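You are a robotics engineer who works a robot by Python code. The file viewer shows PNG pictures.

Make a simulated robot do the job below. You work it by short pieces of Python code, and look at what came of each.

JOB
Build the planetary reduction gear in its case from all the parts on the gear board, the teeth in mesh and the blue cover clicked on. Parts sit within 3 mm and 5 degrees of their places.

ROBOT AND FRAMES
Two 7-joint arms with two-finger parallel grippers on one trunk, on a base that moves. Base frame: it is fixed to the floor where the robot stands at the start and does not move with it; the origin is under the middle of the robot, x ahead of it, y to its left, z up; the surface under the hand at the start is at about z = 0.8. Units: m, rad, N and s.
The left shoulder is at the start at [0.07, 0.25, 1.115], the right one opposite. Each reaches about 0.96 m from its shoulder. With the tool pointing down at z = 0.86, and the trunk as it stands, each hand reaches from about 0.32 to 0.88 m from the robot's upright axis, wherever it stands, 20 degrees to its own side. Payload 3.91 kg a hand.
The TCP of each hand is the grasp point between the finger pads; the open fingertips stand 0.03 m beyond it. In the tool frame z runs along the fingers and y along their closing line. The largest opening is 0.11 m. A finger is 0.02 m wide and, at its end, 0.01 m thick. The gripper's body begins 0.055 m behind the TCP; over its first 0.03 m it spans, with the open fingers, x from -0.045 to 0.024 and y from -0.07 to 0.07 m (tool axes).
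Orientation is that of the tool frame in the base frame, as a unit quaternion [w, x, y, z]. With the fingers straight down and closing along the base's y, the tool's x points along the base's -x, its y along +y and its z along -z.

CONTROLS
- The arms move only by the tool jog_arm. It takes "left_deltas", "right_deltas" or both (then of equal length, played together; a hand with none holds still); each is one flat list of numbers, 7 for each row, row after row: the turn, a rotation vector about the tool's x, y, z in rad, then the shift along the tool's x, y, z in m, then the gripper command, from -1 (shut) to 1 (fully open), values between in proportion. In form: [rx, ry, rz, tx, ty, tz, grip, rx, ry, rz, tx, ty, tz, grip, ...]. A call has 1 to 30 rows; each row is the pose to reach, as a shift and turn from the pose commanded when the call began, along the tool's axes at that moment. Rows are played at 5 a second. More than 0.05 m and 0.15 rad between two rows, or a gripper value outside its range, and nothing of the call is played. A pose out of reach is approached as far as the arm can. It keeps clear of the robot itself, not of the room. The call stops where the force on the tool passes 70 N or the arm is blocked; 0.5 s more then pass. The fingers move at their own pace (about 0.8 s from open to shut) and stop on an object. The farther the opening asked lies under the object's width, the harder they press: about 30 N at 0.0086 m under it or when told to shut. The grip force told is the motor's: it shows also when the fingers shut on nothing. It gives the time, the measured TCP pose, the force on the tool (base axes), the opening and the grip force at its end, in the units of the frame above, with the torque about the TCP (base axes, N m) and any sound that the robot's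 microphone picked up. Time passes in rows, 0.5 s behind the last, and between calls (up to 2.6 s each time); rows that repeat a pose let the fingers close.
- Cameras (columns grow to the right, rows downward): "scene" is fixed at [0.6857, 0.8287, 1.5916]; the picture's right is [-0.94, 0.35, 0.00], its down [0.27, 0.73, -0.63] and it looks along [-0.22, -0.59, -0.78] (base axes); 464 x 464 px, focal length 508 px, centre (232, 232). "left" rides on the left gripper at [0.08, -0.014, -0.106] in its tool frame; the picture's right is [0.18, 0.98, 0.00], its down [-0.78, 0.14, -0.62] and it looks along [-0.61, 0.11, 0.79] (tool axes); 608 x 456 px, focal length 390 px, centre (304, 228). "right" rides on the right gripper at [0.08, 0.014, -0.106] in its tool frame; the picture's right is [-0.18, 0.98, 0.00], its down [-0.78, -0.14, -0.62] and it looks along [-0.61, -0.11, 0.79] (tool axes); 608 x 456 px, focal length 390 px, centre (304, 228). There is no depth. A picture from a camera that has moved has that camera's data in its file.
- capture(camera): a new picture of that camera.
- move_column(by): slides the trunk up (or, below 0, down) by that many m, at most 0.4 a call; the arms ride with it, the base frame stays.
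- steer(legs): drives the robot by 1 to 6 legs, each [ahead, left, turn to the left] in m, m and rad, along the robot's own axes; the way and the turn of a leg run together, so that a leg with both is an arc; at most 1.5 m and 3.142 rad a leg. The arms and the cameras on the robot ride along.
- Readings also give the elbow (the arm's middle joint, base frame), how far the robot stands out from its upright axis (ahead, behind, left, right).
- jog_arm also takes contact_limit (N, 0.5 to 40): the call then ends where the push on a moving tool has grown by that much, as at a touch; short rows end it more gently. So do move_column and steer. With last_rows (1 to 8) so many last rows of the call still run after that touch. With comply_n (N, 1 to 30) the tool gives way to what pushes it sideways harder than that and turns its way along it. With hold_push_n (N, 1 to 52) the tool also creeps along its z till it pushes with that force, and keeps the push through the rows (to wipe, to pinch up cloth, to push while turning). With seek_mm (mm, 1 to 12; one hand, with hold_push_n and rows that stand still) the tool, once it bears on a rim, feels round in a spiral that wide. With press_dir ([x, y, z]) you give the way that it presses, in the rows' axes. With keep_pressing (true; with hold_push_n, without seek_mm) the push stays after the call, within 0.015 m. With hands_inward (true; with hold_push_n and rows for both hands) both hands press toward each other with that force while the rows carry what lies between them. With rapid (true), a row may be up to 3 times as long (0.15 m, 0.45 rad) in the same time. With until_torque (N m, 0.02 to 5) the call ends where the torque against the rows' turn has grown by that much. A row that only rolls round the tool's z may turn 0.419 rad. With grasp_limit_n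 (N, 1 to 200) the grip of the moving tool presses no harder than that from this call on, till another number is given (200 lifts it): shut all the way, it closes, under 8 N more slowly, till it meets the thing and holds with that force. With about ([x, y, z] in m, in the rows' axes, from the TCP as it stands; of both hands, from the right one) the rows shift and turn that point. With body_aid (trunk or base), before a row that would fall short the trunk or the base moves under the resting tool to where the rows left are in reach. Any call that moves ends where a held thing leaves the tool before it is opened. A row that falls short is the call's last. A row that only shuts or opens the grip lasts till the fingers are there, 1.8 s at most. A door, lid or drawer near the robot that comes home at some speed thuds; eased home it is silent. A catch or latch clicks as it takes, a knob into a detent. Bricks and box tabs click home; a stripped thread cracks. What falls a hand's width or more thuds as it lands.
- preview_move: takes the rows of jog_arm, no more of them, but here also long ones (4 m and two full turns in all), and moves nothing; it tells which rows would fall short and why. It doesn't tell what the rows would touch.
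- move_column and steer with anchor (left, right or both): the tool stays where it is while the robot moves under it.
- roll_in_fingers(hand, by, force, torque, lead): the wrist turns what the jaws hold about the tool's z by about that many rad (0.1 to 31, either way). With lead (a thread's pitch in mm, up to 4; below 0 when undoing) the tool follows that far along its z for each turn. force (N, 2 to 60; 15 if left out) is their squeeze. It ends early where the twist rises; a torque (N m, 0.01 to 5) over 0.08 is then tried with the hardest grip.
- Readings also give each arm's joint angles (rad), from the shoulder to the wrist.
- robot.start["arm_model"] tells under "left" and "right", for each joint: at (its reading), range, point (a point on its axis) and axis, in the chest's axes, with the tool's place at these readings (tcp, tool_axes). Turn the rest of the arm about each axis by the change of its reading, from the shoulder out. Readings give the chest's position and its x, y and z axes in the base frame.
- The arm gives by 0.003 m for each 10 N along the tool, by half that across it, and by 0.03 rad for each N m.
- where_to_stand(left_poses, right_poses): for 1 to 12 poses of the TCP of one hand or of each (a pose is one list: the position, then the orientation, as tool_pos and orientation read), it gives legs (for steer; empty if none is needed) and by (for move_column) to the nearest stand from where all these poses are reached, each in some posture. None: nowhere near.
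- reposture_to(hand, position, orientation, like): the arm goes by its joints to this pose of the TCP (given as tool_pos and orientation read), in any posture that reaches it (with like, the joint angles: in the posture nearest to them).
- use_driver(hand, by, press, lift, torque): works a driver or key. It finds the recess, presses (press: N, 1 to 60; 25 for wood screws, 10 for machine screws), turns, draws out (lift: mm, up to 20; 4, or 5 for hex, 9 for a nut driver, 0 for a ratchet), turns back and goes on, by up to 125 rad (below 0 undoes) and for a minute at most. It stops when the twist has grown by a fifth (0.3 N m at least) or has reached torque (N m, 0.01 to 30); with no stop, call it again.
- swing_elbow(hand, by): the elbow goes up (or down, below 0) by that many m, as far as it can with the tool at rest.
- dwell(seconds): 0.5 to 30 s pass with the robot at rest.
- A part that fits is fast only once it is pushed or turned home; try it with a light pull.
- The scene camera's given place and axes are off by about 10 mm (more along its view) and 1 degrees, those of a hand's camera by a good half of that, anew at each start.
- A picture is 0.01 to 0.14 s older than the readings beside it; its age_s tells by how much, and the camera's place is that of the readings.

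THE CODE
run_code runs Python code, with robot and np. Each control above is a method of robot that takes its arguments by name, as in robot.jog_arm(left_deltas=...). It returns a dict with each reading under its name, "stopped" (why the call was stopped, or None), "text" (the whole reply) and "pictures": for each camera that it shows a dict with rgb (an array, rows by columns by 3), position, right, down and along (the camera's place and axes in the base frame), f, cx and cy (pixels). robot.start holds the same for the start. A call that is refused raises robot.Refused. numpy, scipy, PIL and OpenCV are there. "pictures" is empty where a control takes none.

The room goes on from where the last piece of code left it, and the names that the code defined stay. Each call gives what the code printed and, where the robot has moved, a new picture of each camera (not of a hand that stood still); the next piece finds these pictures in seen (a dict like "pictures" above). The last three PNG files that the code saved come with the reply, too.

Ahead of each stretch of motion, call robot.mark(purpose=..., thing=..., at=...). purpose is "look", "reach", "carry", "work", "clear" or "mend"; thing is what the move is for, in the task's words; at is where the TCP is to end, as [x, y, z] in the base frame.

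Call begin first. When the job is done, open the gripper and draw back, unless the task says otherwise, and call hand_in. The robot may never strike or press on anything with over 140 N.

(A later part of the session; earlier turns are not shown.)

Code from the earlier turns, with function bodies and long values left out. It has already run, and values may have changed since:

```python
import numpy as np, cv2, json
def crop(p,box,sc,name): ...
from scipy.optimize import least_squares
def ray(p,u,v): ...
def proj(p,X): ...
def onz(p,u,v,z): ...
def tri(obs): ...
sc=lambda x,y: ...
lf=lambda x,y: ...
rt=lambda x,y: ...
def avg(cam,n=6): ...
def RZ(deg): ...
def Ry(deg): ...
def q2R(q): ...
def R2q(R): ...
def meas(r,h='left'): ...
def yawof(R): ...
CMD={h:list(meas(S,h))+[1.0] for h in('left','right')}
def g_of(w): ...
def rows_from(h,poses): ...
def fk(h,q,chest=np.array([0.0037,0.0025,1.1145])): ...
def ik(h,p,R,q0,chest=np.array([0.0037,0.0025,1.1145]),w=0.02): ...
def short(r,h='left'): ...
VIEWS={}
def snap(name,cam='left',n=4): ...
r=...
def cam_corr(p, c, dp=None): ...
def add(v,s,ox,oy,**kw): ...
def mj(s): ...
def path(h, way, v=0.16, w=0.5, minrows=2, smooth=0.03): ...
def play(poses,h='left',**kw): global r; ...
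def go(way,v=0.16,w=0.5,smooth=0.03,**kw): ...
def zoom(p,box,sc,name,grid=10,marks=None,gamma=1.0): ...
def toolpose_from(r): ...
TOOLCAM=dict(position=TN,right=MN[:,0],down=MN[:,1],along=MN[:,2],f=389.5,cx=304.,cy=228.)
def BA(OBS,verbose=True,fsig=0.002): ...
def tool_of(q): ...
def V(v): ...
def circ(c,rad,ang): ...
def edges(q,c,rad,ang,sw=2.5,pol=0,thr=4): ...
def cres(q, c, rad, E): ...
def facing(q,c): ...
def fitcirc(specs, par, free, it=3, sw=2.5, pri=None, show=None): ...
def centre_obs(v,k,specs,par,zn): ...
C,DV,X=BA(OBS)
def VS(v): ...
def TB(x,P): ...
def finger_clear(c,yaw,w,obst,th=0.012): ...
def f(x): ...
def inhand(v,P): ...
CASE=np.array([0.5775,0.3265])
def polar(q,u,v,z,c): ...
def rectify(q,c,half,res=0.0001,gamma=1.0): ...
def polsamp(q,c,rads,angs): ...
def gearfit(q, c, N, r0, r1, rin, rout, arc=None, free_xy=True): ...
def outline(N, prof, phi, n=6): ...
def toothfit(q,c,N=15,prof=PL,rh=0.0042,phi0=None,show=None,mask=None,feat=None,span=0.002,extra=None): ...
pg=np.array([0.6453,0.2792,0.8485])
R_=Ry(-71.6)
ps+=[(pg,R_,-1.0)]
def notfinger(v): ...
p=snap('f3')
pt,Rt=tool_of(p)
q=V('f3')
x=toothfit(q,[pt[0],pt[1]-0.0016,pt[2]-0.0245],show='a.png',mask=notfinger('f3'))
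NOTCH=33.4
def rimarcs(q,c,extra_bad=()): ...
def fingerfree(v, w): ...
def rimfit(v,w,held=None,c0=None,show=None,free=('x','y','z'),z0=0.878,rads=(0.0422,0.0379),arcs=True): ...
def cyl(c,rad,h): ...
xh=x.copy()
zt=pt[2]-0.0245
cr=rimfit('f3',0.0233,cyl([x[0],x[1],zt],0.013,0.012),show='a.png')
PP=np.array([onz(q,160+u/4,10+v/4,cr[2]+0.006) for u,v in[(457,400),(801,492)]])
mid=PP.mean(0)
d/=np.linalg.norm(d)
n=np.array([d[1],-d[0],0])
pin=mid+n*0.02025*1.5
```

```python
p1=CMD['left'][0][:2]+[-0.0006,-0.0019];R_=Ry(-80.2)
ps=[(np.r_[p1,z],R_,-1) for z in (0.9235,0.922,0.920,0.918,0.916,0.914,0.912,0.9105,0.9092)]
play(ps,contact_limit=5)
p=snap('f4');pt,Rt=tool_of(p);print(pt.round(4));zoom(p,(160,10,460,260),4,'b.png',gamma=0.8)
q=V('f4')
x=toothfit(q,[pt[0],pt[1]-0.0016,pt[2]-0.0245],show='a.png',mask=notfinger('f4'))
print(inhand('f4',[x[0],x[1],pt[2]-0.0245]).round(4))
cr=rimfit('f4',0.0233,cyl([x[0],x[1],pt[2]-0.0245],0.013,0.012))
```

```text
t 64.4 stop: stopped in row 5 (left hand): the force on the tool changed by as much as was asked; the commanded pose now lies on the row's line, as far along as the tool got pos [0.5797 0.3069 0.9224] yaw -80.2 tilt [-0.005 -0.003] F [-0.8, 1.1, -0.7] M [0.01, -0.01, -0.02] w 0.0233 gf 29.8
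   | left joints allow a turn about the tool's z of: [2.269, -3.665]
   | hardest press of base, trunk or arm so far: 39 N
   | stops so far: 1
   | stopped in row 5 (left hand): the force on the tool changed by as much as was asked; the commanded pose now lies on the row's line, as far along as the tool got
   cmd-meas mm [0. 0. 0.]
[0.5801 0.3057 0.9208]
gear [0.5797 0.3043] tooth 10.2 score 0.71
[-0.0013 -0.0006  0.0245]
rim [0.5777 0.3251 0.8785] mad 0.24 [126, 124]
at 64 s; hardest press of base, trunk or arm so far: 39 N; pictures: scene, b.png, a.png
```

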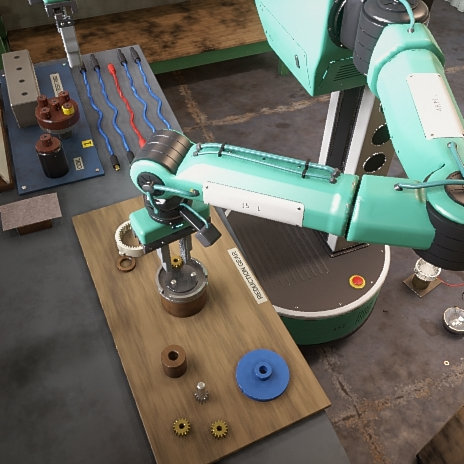

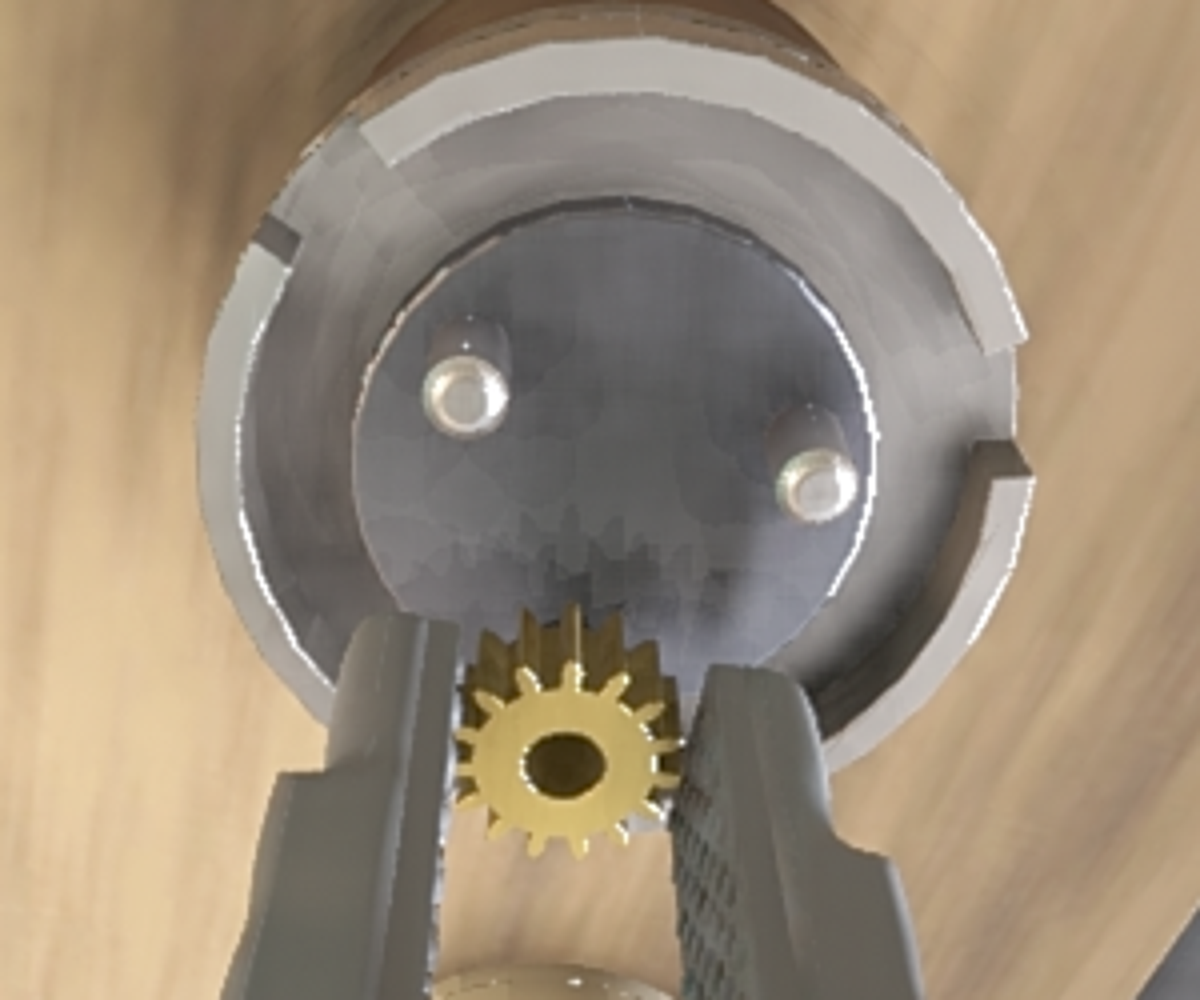

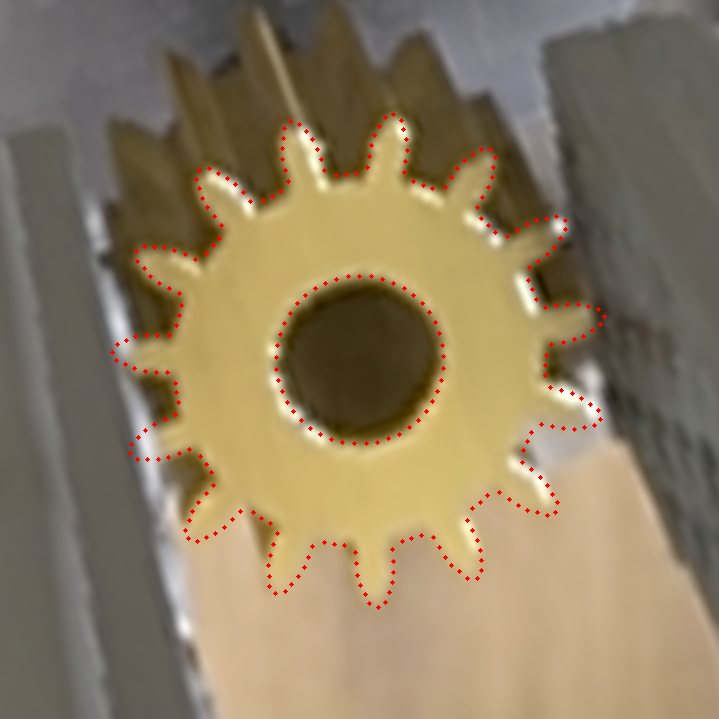

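```python
for zz in(0.8835,0.8845,0.8855):
    PP=np.array([onz(q,160+u/4,10+v/4,zz) for u,v in[(466,396),(817,486)]]);L_=np.linalg.norm(PP[0]-PP[1])
    mid=PP.mean(0);d=PP[1]-PP[0];d/=np.linalg.norm(d);n=np.array([d[1],-d[0],0]);pin=mid+n*0.02025*1.5;print(zz,round(L_,4),'pin',pin.round(4),'centre',(mid+n*0.02025*0.5).round(4),'theta',np.degrees(np.arctan2(n[1],n[0])).round(1))
for v in('e6','f3','f4'):
    qq=V(v)
    pl=fitcirc([(qq,'zt','ro',[(-100,100)],0)],dict(x=.5775,y=.325,zt=.873,ro=.0275),['x','y'],sw=4,it=4)
    rimfit(v,0.0654 if v=='e6' else 0.0233,None if v=='e6' else cyl([x[0],x[1],pt[2]-0.0245],0.013,0.012),free=('x','y'),z0=0.8785)
print(r['text'])
```

```text
0.8835 0.0351 pin [0.5798 0.3036 0.8835] centre [0.578  0.3238 0.8835] theta -84.7
0.8845 0.0348 pin [0.5796 0.304  0.8845] centre [0.5778 0.3242 0.8845] theta -84.7
0.8855 0.0346 pin [0.5795 0.3044 0.8855] centre [0.5776 0.3246 0.8855] theta -84.7
{'x': 0.5772, 'y': 0.3262, 'zt': 0.873, 'ro': 0.0275} mad px 0.32 [50]
rim [0.5775 0.3261 0.8785] mad 0.24 [140, 162]
{'x': 0.5774, 'y': 0.3251, 'zt': 0.873, 'ro': 0.0275} mad px 0.30 [60]
rim [0.578  0.325  0.8785] mad 0.40 [95, 112]
{'x': 0.5773, 'y': 0.3254, 'zt': 0.873, 'ro': 0.0275} mad px 0.31 [50]
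rim [0.5777 0.3251 0.8785] mad 0.25 [126, 124]
clock: 64.4
left_tool_pos: [0.5797, 0.3069, 0.9224]
left_orientation: [-0.001, 0.644, 0.765, -0.003]
left_wrist_force: [-0.8, 1.1, -0.7]
left_moment: [0.01, -0.01, -0.02]
left_grip_width: 0.0233
left_grip_force: 29.8
left_joint angles: [1.534, 1.255, -1.574, 1.962, 1.546, -1.539, -0.691]
left_elbow: [0.2858, 0.5283, 1.1256]
right_tool_pos: [0.6462, -0.0597, 1.124]
right_orientation: [-0.001, -0.001, 1.0, 0.0]
right_wrist_force: [-0.1, 0.5, -0.2]
right_moment: [0.0, 0.02, 0.01]
right_grip_width: 0.1101
right_grip_force: 0.0
right_joint angles: [1.688, 0.162, -1.243, 1.442, -1.496, 1.929, -1.829]
right_elbow: [0.5332, -0.3925, 1.1851]
left joints allow a turn about the tool's z of: [2.269, -3.665]
trunk travel left (down, up): [-0.567, 0.373]
robot x, y, heading: [0.0684, -0.0939, -0.005]
stands out: [0.625, 0.29, 0.699, 0.371]
chest position: [0.0743, -0.0934, 1.13]
chest axes: [[1.0, -0.0006, -0.0038], [0.0006, 1.0, -0.0018], [0.0038, 0.0018, 1.0]]
hardest press of base, trunk or arm so far: 39 N
stops so far: 1
stopped in row 5 (left hand): the force on the tool changed by as much as was asked; the commanded pose now lies on the row's line, as far along as the tool got
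at 64 s; hardest press of base, trunk or arm so far: 39 N; pictures: none, as the robot has not moved
```

```python
CMD['left']=[np.r_[p1,0.9212],R_,-1.0]
p1=p1+[0.0001,0.0007]
ps=[(np.r_[p1,z],R_,-1) for z in (0.9212,0.9205,0.919,0.9175,0.916,0.9145,0.913,0.9115,0.910,0.9092)]
play(ps,contact_limit=9)
p=snap('f5');pt,Rt=tool_of(p);print(pt.round(4));zoom(p,(160,10,460,260),4,'b.png',gamma=0.8)
q=V('f5')
x=toothfit(q,[pt[0],pt[1]-0.0016,pt[2]-0.0245],mask=notfinger('f5'))
print(inhand('f5',[x[0],x[1],pt[2]-0.0245]).round(4))
cr=rimfit('f5',0.0233,cyl([x[0],x[1],pt[2]-0.0245],0.013,0.012))
```

```text
t 66.7 stop: None pos [0.5788 0.3058 0.9103] yaw -80.0 tilt [-0.001 -0.004] F [0.8, 0.6, 4.9] M [-0.03, -0.08, 0.01] w 0.0233 gf 30.9
   | left joints allow a turn about the tool's z of: [2.269, -3.665]
   | hardest press of base, trunk or arm so far: 39 N
   | stops so far: 1
   cmd-meas mm [ 0.3  0.4 -1.1]
[0.5788 0.3057 0.9106]
gear [0.5785 0.3042] tooth 10.1 score 0.76
[-0.0013 -0.0005  0.0245]
rim [0.5768 0.3264 0.8798] mad 0.46 [77, 53]
at 67 s; hardest press of base, trunk or arm so far: 39 N; pictures: scene, left, b.png
```

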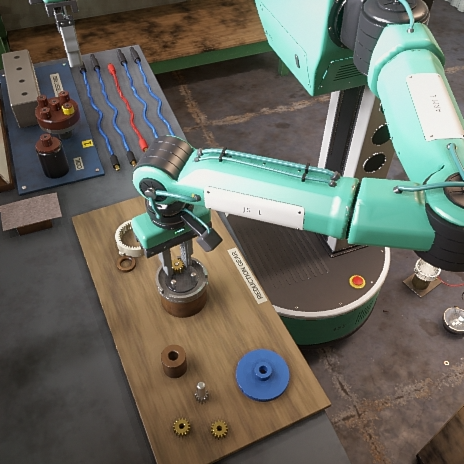

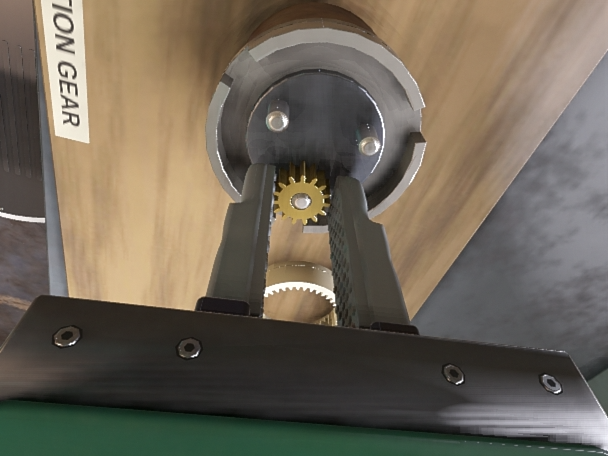

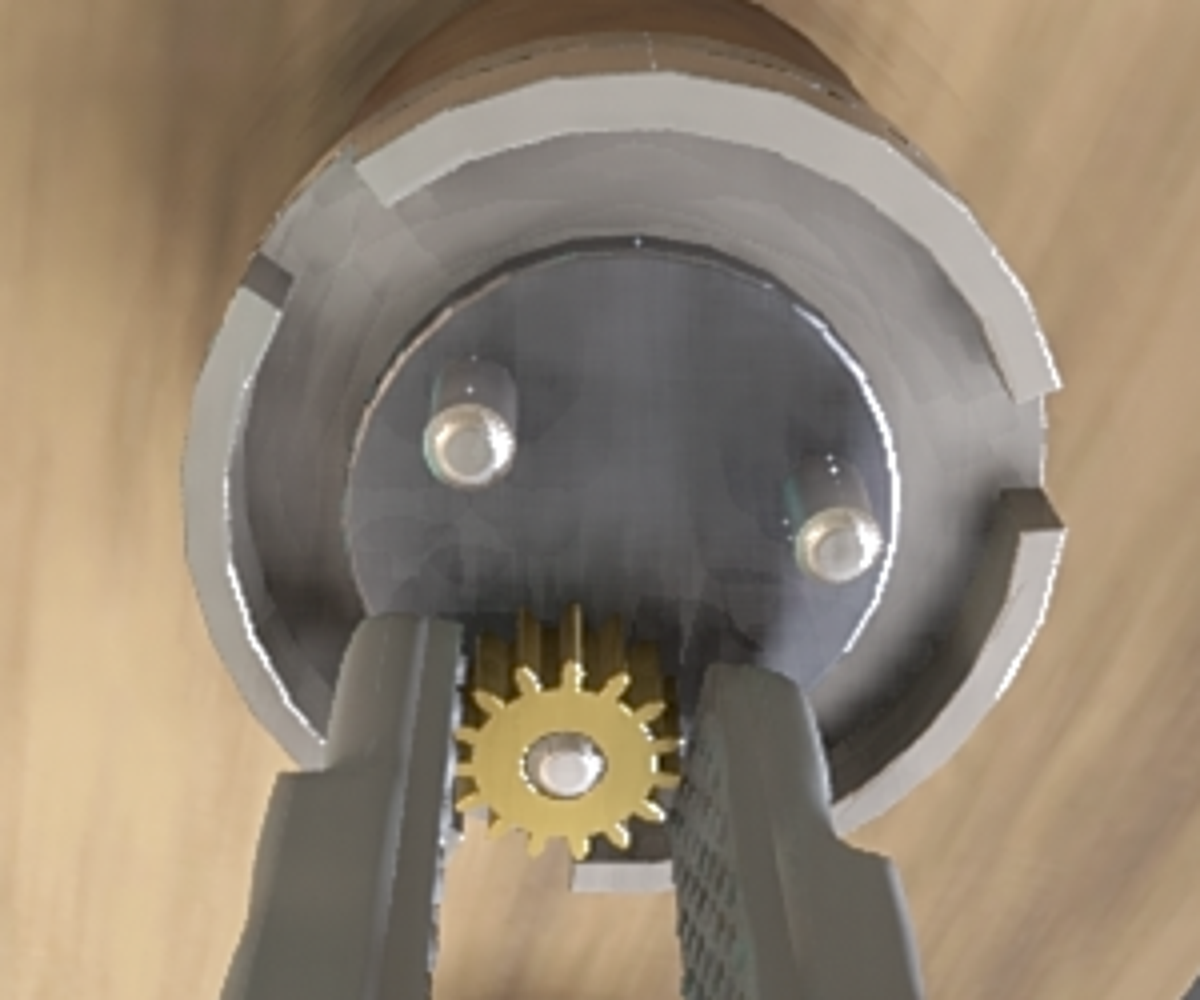

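```python
p0=CMD['left'][0].copy()+[0,0,0.001];R_=CMD['left'][1]
robot.mark(purpose='clear',thing='first planet gear',at=[float(p0[0]),float(p0[1]),0.932])
g=g_of(0.033)
ps=[(p0,R_,-1.0),(p0,R_,g)]+[(p0+[0,dy,dz],R_,g) for dy,dz in((0,0.004),(0,0.012),(0.003,0.020),(0.008,0.025))]
play(ps)
p=snap('f6');pt,Rt=tool_of(p);print(pt.round(4));zoom(p,(160,10,460,260),4,'b.png',gamma=0.8)
q=V('f6')
cr=rimfit('f6',0.033,cyl([0.579,0.305,0.8845],0.013,0.012),free=('x','y'),z0=0.8785)
x=toothfit(q,[0.579,0.305,0.8845],show='a.png');print('theta',np.degrees(np.arctan2(x[1]-cr[1],x[0]-cr[0])),np.hypot(x[1]-cr[1],x[0]-cr[0]))
```

```text
t 68.6 stop: None pos [0.5809 0.3142 0.936 ] yaw -80.2 tilt [-0.     0.003] F [0.0, -0.4, -1.2] M [-0.01, 0.03, -0.03] w 0.0327 gf 0.1
   | left joints allow a turn about the tool's z of: [2.269, -3.665]
   | hardest press of base, trunk or arm so far: 39 N
   | stops so far: 1
   cmd-meas mm [-1.8  0.  -0.8]
[0.5794 0.3149 0.9363]
rim [0.5768 0.3258 0.8785] mad 0.35 [108, 119]
gear [0.5786 0.3042] tooth 9.9 score 0.82
theta -85.42654130309381 0.0217076118714159
at 69 s; hardest press of base, trunk or arm so far: 39 N; pictures: scene, left, b.png, a.png
```

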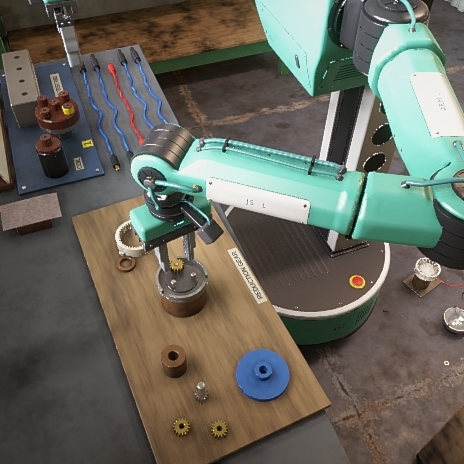

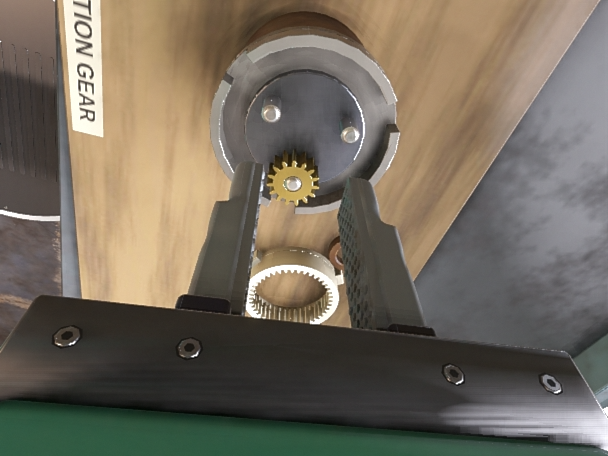

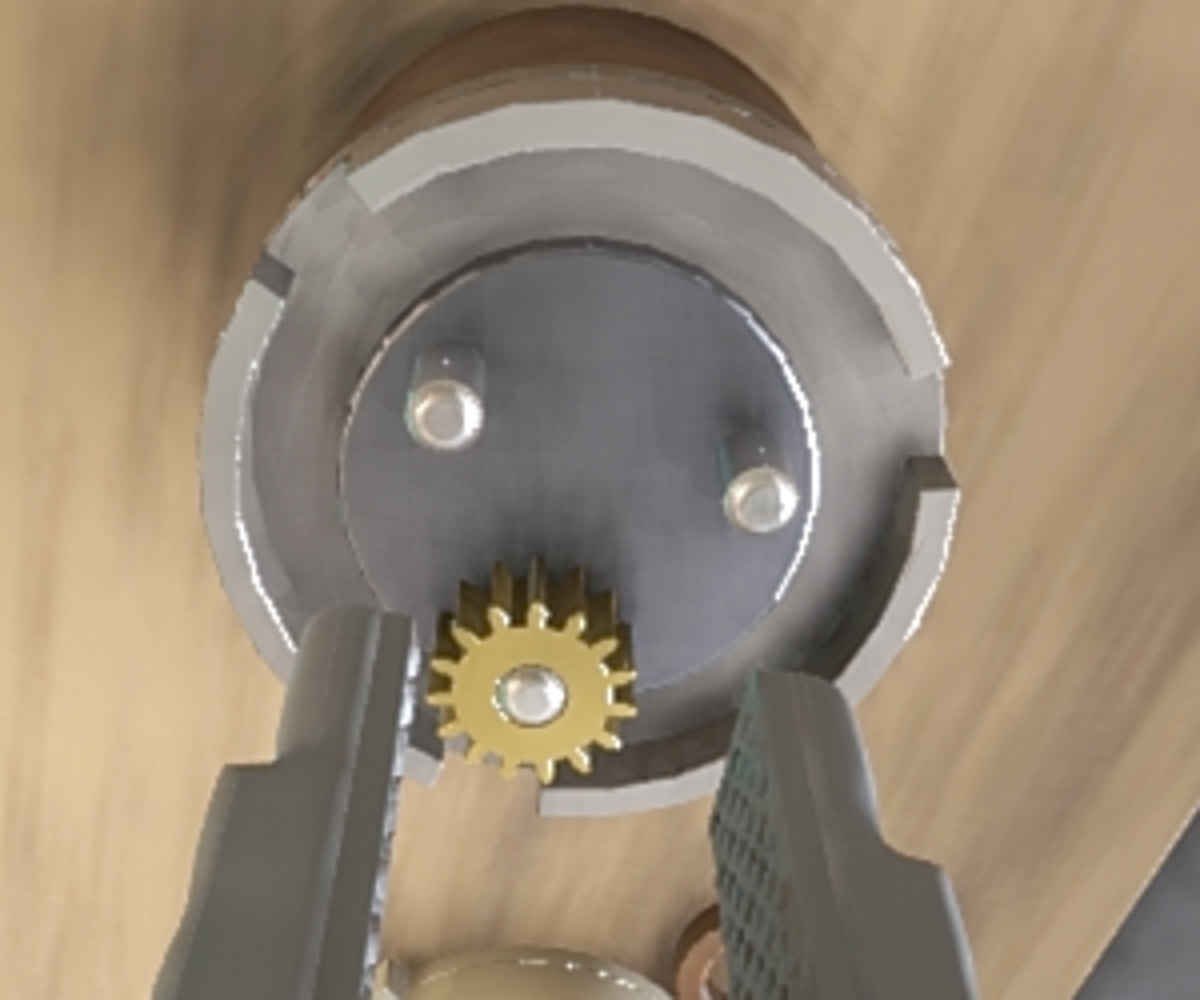

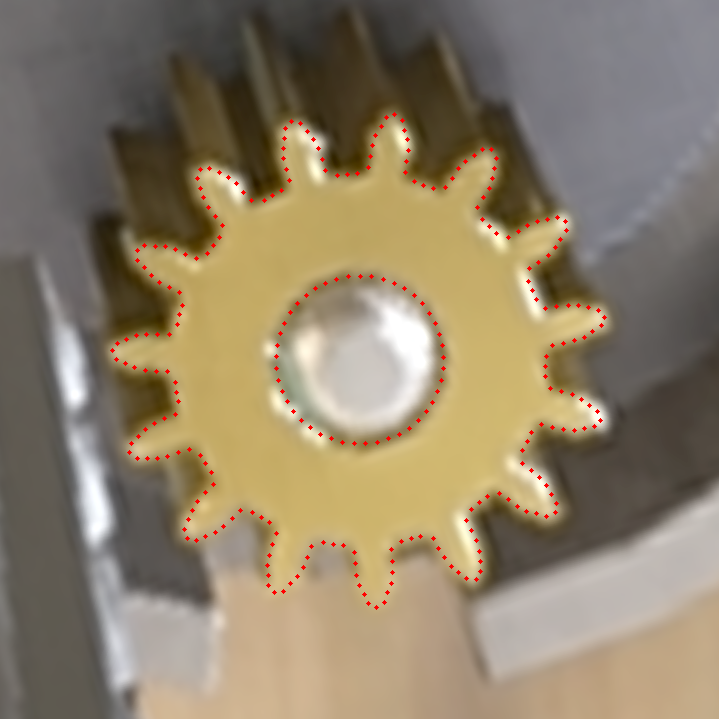

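```python
def tri3(PP):
    PP=np.array(PP)[:,:2];m=PP.mean(0);d=PP-m;a=np.degrees(np.arctan2(d[:,1],d[:,0]))
    print('centre',m.round(4),'r',(np.linalg.norm(d,axis=1)*1000).round(2),'ang',a.round(1));return m,a
for zz in(0.8835,0.8845,0.8855,0.8865):
    uvp=proj(q,[x[0],x[1],0.8845])
    tri3([onz(q,160+445/4,10+414/4,zz),onz(q,160+760/4,10+500/4,zz),onz(q,uvp[0],uvp[1],zz)])
robot.mark(purpose='reach',thing='second planet gear',at=[0.5963,0.5604,0.849])
g=g_of(0.038)
go([((0.586,0.40,0.945),Ry(-68),g),((0.5963,0.55,0.925),Ry(-50),g),((0.5965,0.5615,0.88),Ry(-48),g)],v=0.15,smooth=0.02)
p=snap('g1');print(tool_of(p)[0].round(4))
x=toothfit(V('g1'),[0.5965,0.5615,0.8245],show='a.png',span=0.004)
```

```text
centre [0.5771 0.3241] r [20.46 20.3  20.56] ang [154.   34.5 -85.4]
centre [0.5769 0.3246] r [20.33 20.17 20.43] ang [154.   34.5 -85.4]
centre [0.5767 0.325 ] r [20.2  20.04 20.3 ] ang [154.   34.5 -85.4]
centre [0.5765 0.3255] r [20.07 19.92 20.17] ang [154.   34.5 -85.4]
t 71.5 stop: None pos [0.5951 0.5621 0.8796] yaw -48.3 tilt [0. 0.] F [0.1, 0.5, 0.4] M [0.0, 0.01, -0.02] w 0.0375 gf 0.0
   | left joints allow a turn about the tool's z of: [2.094, -3.665]
   | hardest press of base, trunk or arm so far: 39 N
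   | stops so far: 1
   cmd-meas mm [ 1.4 -0.6  0.4]
[0.5947 0.561  0.8822]
gear [0.5997 0.5612] tooth 16.0 score 0.88
at 71 s; hardest press of base, trunk or arm so far: 39 N; pictures: scene, left, a.png
```

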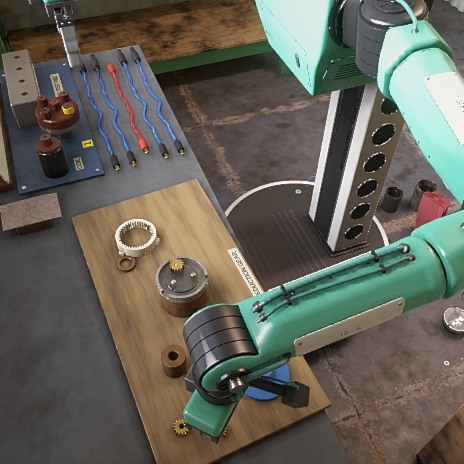

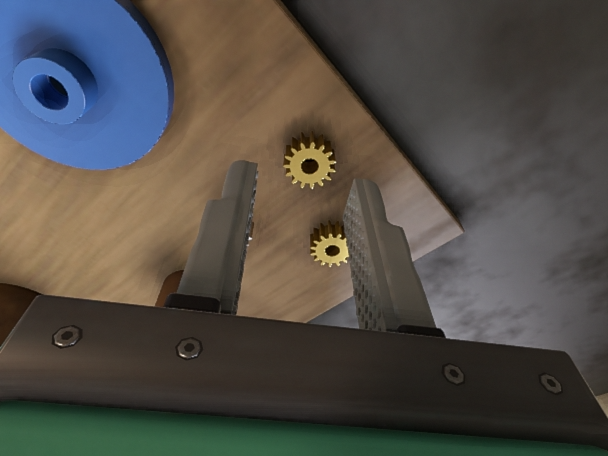

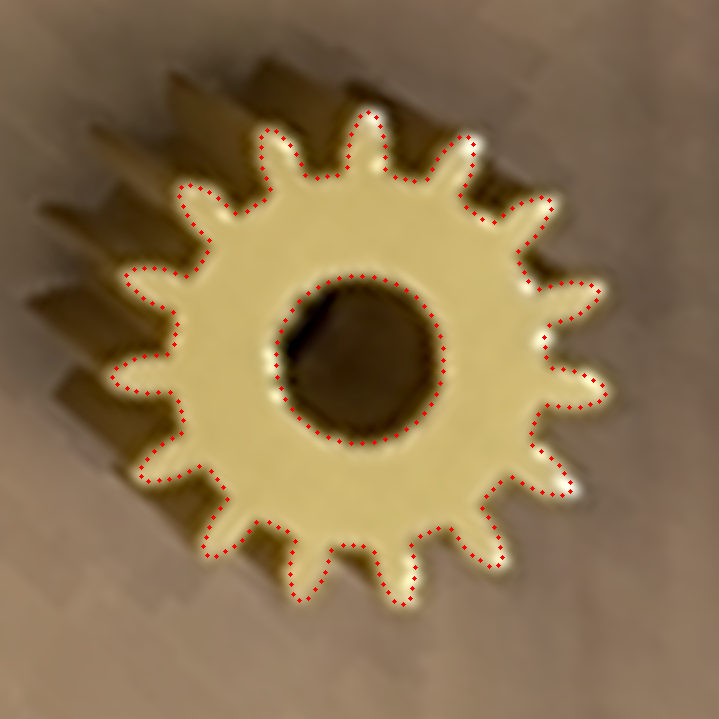

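```python
pg=np.array([0.5993,0.5612,0.8485]);R_=Ry(-38)
ps=path('left',[((0.599,0.5612,0.862),Ry(-39),g_of(0.036)),(pg,R_,g_of(0.034))],v=0.06,w=0.3,smooth=0.008)
ps+=[(pg,R_,-1.0)]
play(ps)
p=snap('g2');pt,Rt=tool_of(p);print(pt.round(4))
x=toothfit(V('g2'),[pt[0],pt[1],pt[2]-0.0245],show='a.png',mask=notfinger('g2'),span=0.003)
ih=inhand('g2',[x[0],x[1],pt[2]-0.0245]);print(ih.round(4),'tooth - yaw',(x[2]-yawof(Rt))%24)
```

```text
t 73.2 stop: None pos [0.5994 0.5617 0.8479] yaw -38.1 tilt [ 0.001 -0.003] F [0.2, -0.5, 0.7] M [-0.02, 0.01, -0.04] w 0.0236 gf 30.3
   | left joints allow a turn about the tool's z of: [2.269, -3.665]
   | hardest press of base, trunk or arm so far: 39 N
   | stops so far: 1
   cmd-meas mm [-0.1 -0.5  0.6]
[0.5996 0.5611 0.8489]
gear [0.5989 0.5614] tooth 16.3 score 0.87
[ 0.0009 -0.0002  0.0245] tooth - yaw 6.342509858632958
at 73 s; hardest press of base, trunk or arm so far: 39 N; pictures: scene, left, a.png
```

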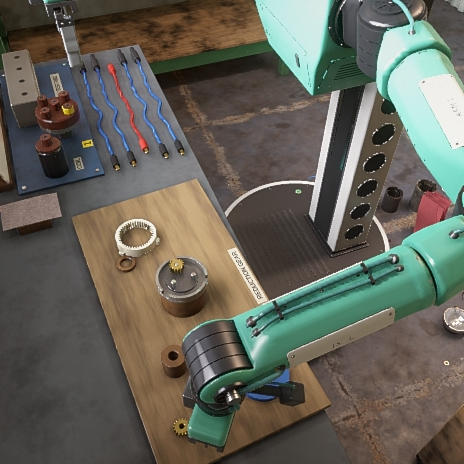

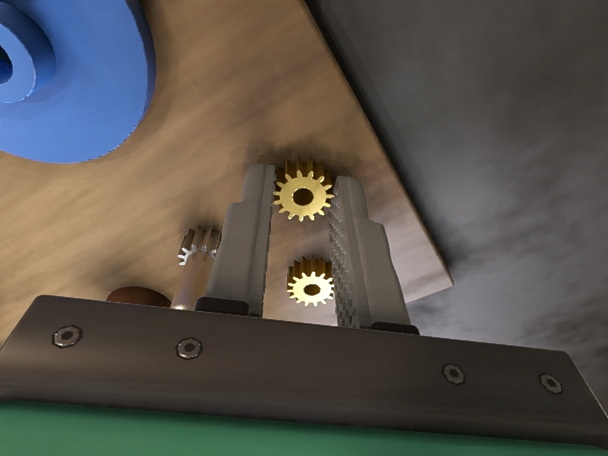

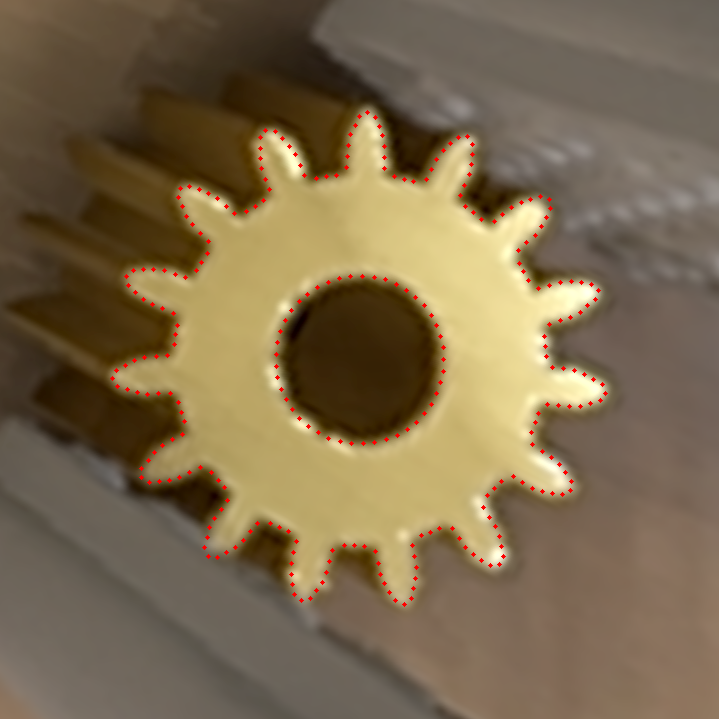

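```python
robot.mark(purpose='carry',thing='second planet gear',at=[0.5598,0.3335,0.91])
R_=Ry(-44.5)
go([((0.599,0.561,0.905),Ry(-38),-1),((0.592,0.52,0.94),Ry(-39),-1),((0.563,0.35,0.947),R_,-1),((0.5598,0.3335,0.94),R_,-1),((0.5598,0.3335,0.925),R_,-1)],v=0.11,smooth=0.015)
p=snap('g3');pt,Rt=tool_of(p);print(pt.round(4));zoom(p,(160,50,460,300),4,'b.png',gamma=0.8)
q=V('g3');zt=pt[2]-0.0245
x=toothfit(q,[pt[0],pt[1],zt],mask=notfinger('g3'));xh=x.copy()
print(inhand('g3',[x[0],x[1],zt]).round(4))
x1=toothfit(q,[0.5786,0.3045,0.885],show='a.png')
cr=rimfit('g3',0.0236,cyl([x[0],x[1],zt],0.013,0.012),show='c.png',z0=0.8785)
```

```text
t 77.2 stop: None pos [0.5598 0.3304 0.9256] yaw -44.3 tilt [ 0.    -0.004] F [0.1, 0.5, -0.6] M [0.0, 0.01, 0.0] w 0.0236 gf 29.7
   | left joints allow a turn about the tool's z of: [2.793, -2.967]
   | hardest press of base, trunk or arm so far: 39 N
   | stops so far: 1
   cmd-meas mm [ 0.   3.1 -0.6]
[0.5603 0.3309 0.9256]
gear [0.5596 0.3313] tooth 10.2 score 0.82
[ 0.0009 -0.0002  0.0245]
gear [0.5792 0.3033] tooth 10.2 score 0.51
rim [0.577  0.3244 0.8789] mad 0.24 [117, 95]
at 77 s; hardest press of base, trunk or arm so far: 39 N; pictures: scene, left, b.png, a.png, c.png
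```

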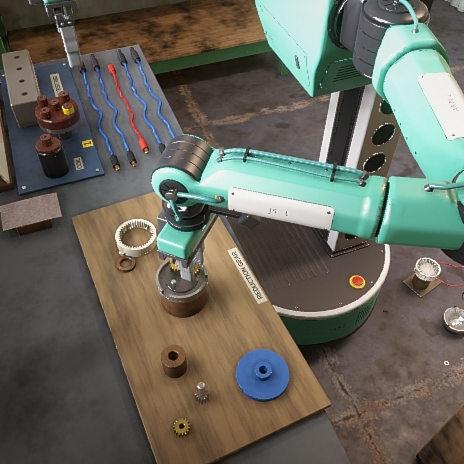

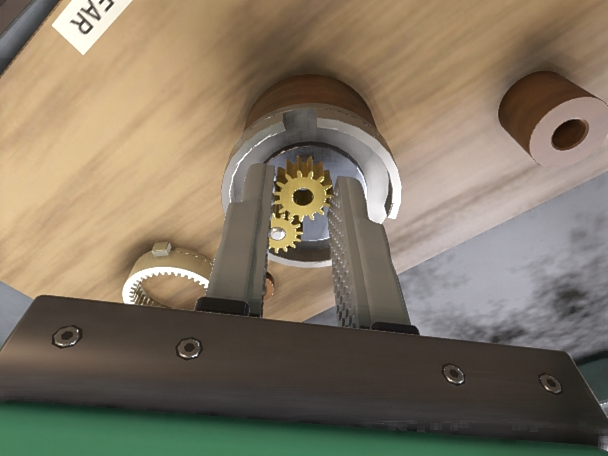

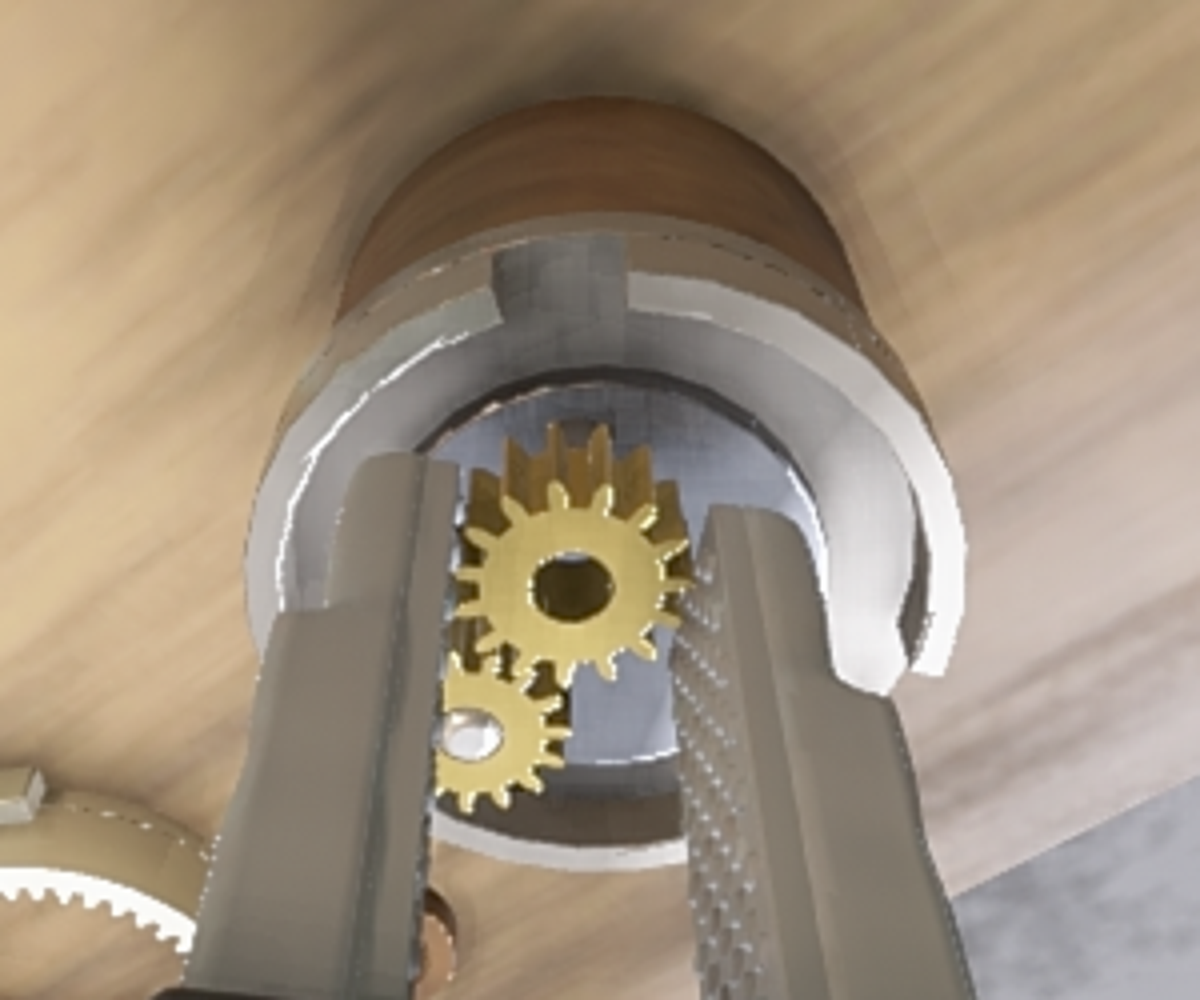

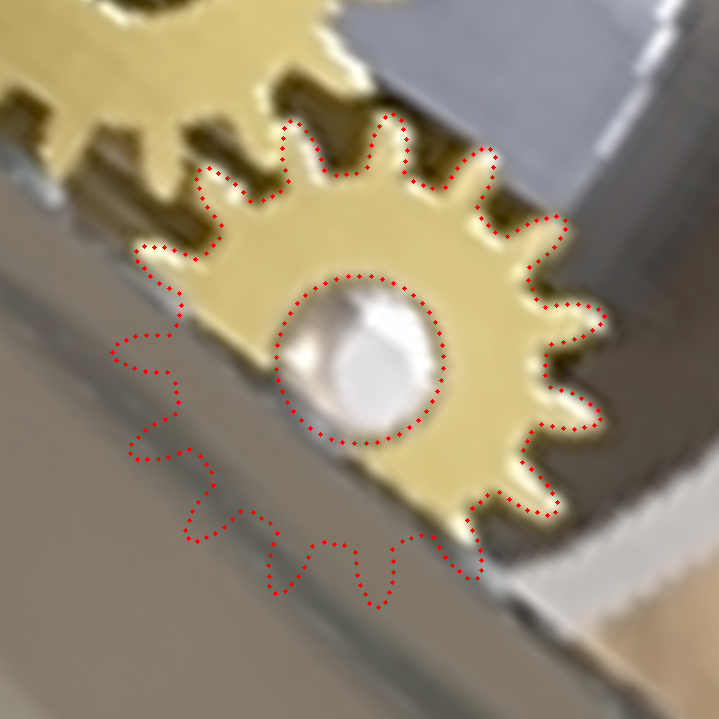

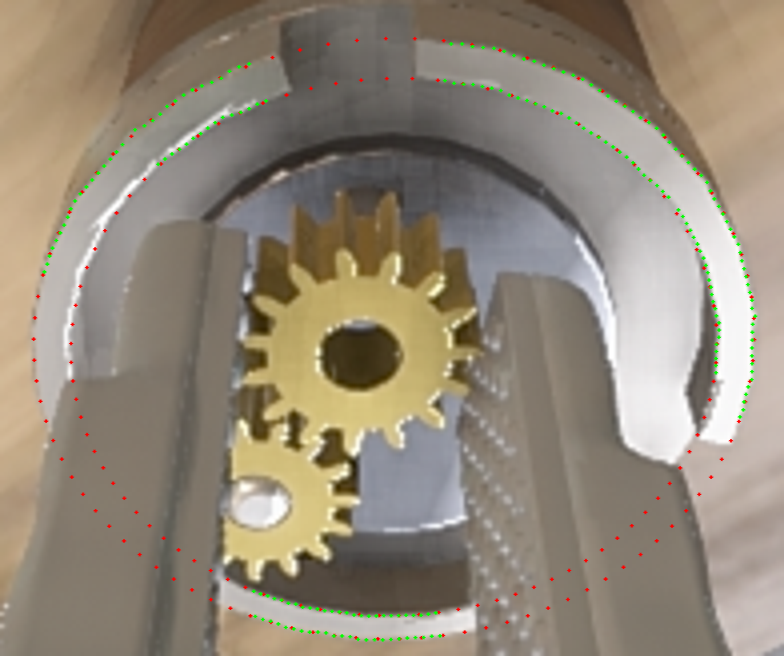

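```python
p1=CMD['left'][0][:2]+[-0.0005,0.0007];R_=Ry(-44.8)
ps=[(np.r_[p1,z],R_,-1) for z in (0.9243,0.923,0.9218,0.9205,0.919,0.9175,0.916,0.9145,0.913,0.9115,0.910,0.909)]
play(ps,contact_limit=8)
p=snap('g4');pt,Rt=tool_of(p);print(pt.round(4));zoom(p,(160,50,460,300),4,'b.png',gamma=0.8)
q=V('g4');zt=pt[2]-0.0245
x=toothfit(q,[pt[0],pt[1],zt],mask=notfinger('g4'));xh=x.copy()
print(inhand('g4',[x[0],x[1],zt]).round(4))
cr=rimfit('g4',0.0236,cyl([x[0],x[1],zt],0.013,0.012),z0=0.8785)
```

```text
t 79.9 stop: None pos [0.5584 0.3326 0.9097] yaw -44.8 tilt [0.003 0.001] F [0.7, -0.7, 0.6] M [-0.05, -0.04, 0.0] w 0.0236 gf 30.0
   | left joints allow a turn about the tool's z of: [2.793, -3.142]
   | hardest press of base, trunk or arm so far: 39 N
   | stops so far: 1
   cmd-meas mm [ 0.9  1.6 -0.7]
[0.558  0.3331 0.9105]
gear [0.5574 0.3336] tooth 9.6 score 0.81
[ 0.0008 -0.0002  0.0245]
rim [0.576  0.3243 0.8792] mad 0.29 [49, 70]
at 80 s; hardest press of base, trunk or arm so far: 39 N; pictures: scene, left, b.png
```

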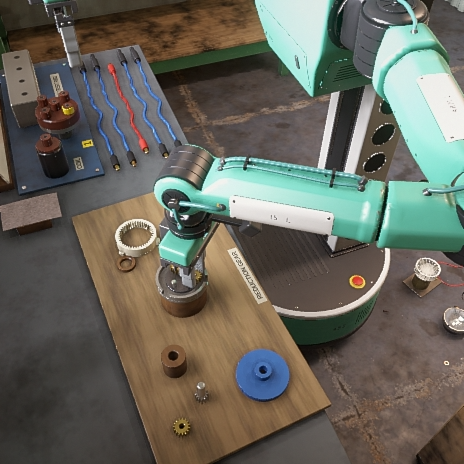

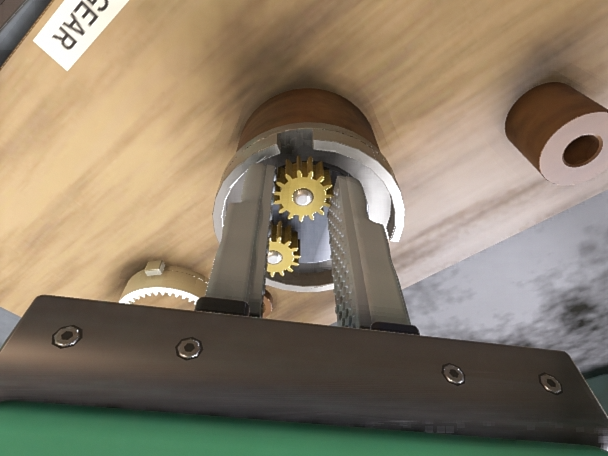

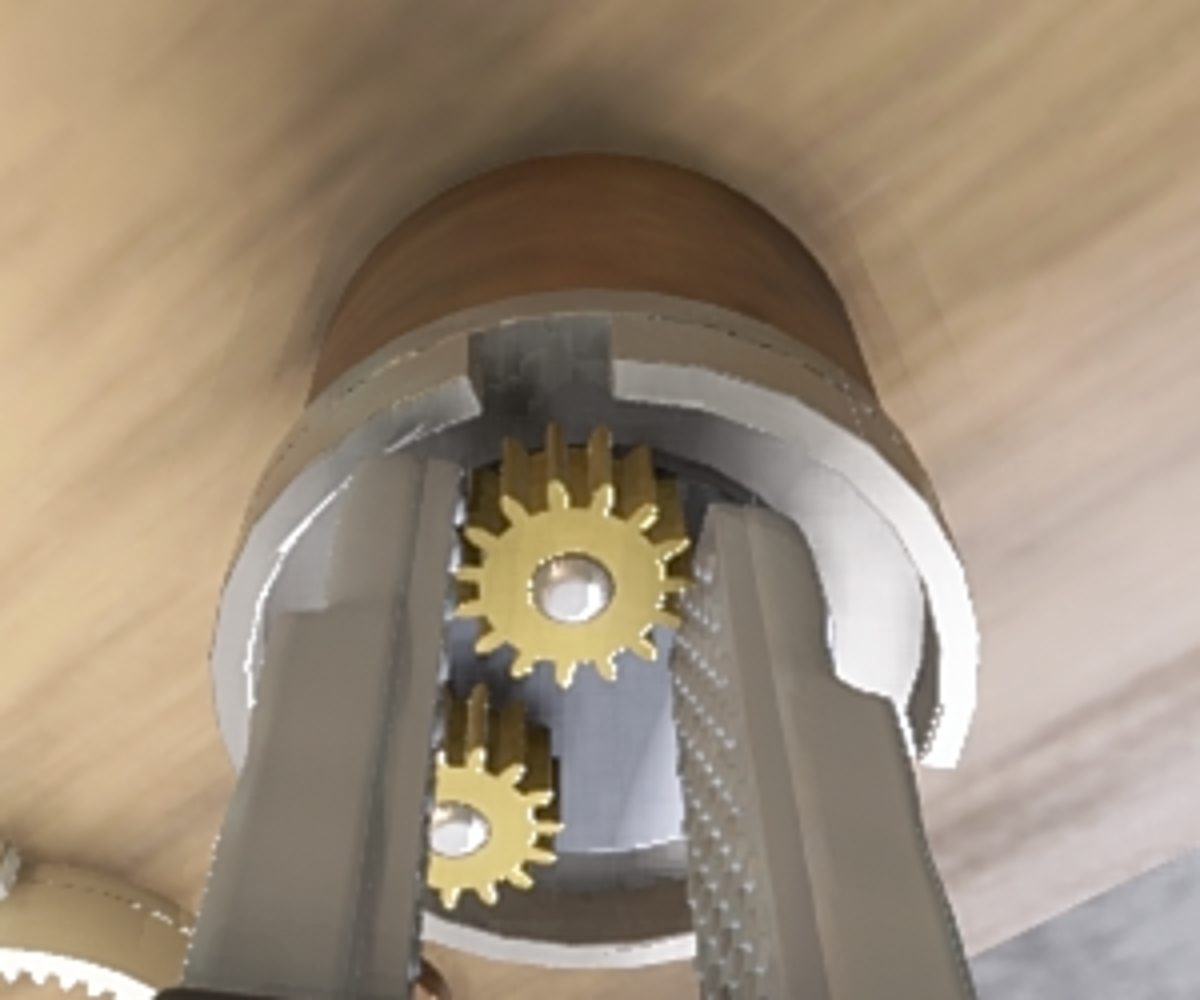

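```python
p0=CMD['left'][0].copy();R_=CMD['left'][1]
robot.mark(purpose='clear',thing='second planet gear',at=[float(p0[0]),float(p0[1]),0.935])
g=g_of(0.032)
ps=[(p0,R_,g)]+[(p0+[dx,dy,dz],Ry(y),gg) for dx,dy,dz,y,gg in((0,0,0.004,-44.8,g),(0,0,0.012,-44.8,g),(0.002,0.002,0.021,-48,g_of(0.036)),(0.007,0.008,0.029,-54,g_of(0.04)),(0.011,0.014,0.033,-58,g_of(0.04)))]
play(ps)
p=snap('g5');pt,Rt=tool_of(p);print(pt.round(4));zoom(p,(160,50,460,300),4,'b.png',gamma=0.8)
q=V('g5')
cr=rimfit('g5',0.04,np.vstack([cyl([0.579,0.304,0.885],0.013,0.012)]),z0=0.8785)
x1=toothfit(q,[0.5786,0.304,0.885]);x2=toothfit(q,[0.558,0.3335,0.885])
print(np.degrees(np.arctan2(*(x2-x1)[1::-1])),np.linalg.norm((x2-x1)[:2]))
xa=toothfit(V('g2'),onz(V('g2'),311,290,0.8245),show='a.png')
```

```text
t 81.7 stop: None pos [0.5699 0.3501 0.942 ] yaw -58.1 tilt [0.001 0.002] F [-0.1, 0.2, -0.3] M [-0.01, 0.05, 0.0] w 0.0394 gf 0.1
   | left joints allow a turn about the tool's z of: [2.443, -3.316]
   | hardest press of base, trunk or arm so far: 39 N
   | stops so far: 1
   cmd-meas mm [ 0.4 -1.9  0. ]
[0.5702 0.3484 0.9435]
rim [0.577  0.3287 0.8802] mad 0.41 [42, 53]
gear [0.5789 0.3026] tooth 9.5 score 0.54
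gear [0.5593 0.3327] tooth 9.3 score 0.65
123.1334666392022 0.03589406412526904
gear [0.6487 0.5401] tooth 6.0 score 0.78
at 82 s; hardest press of base, trunk or arm so far: 39 N; pictures: scene, left, b.png, a.png
```

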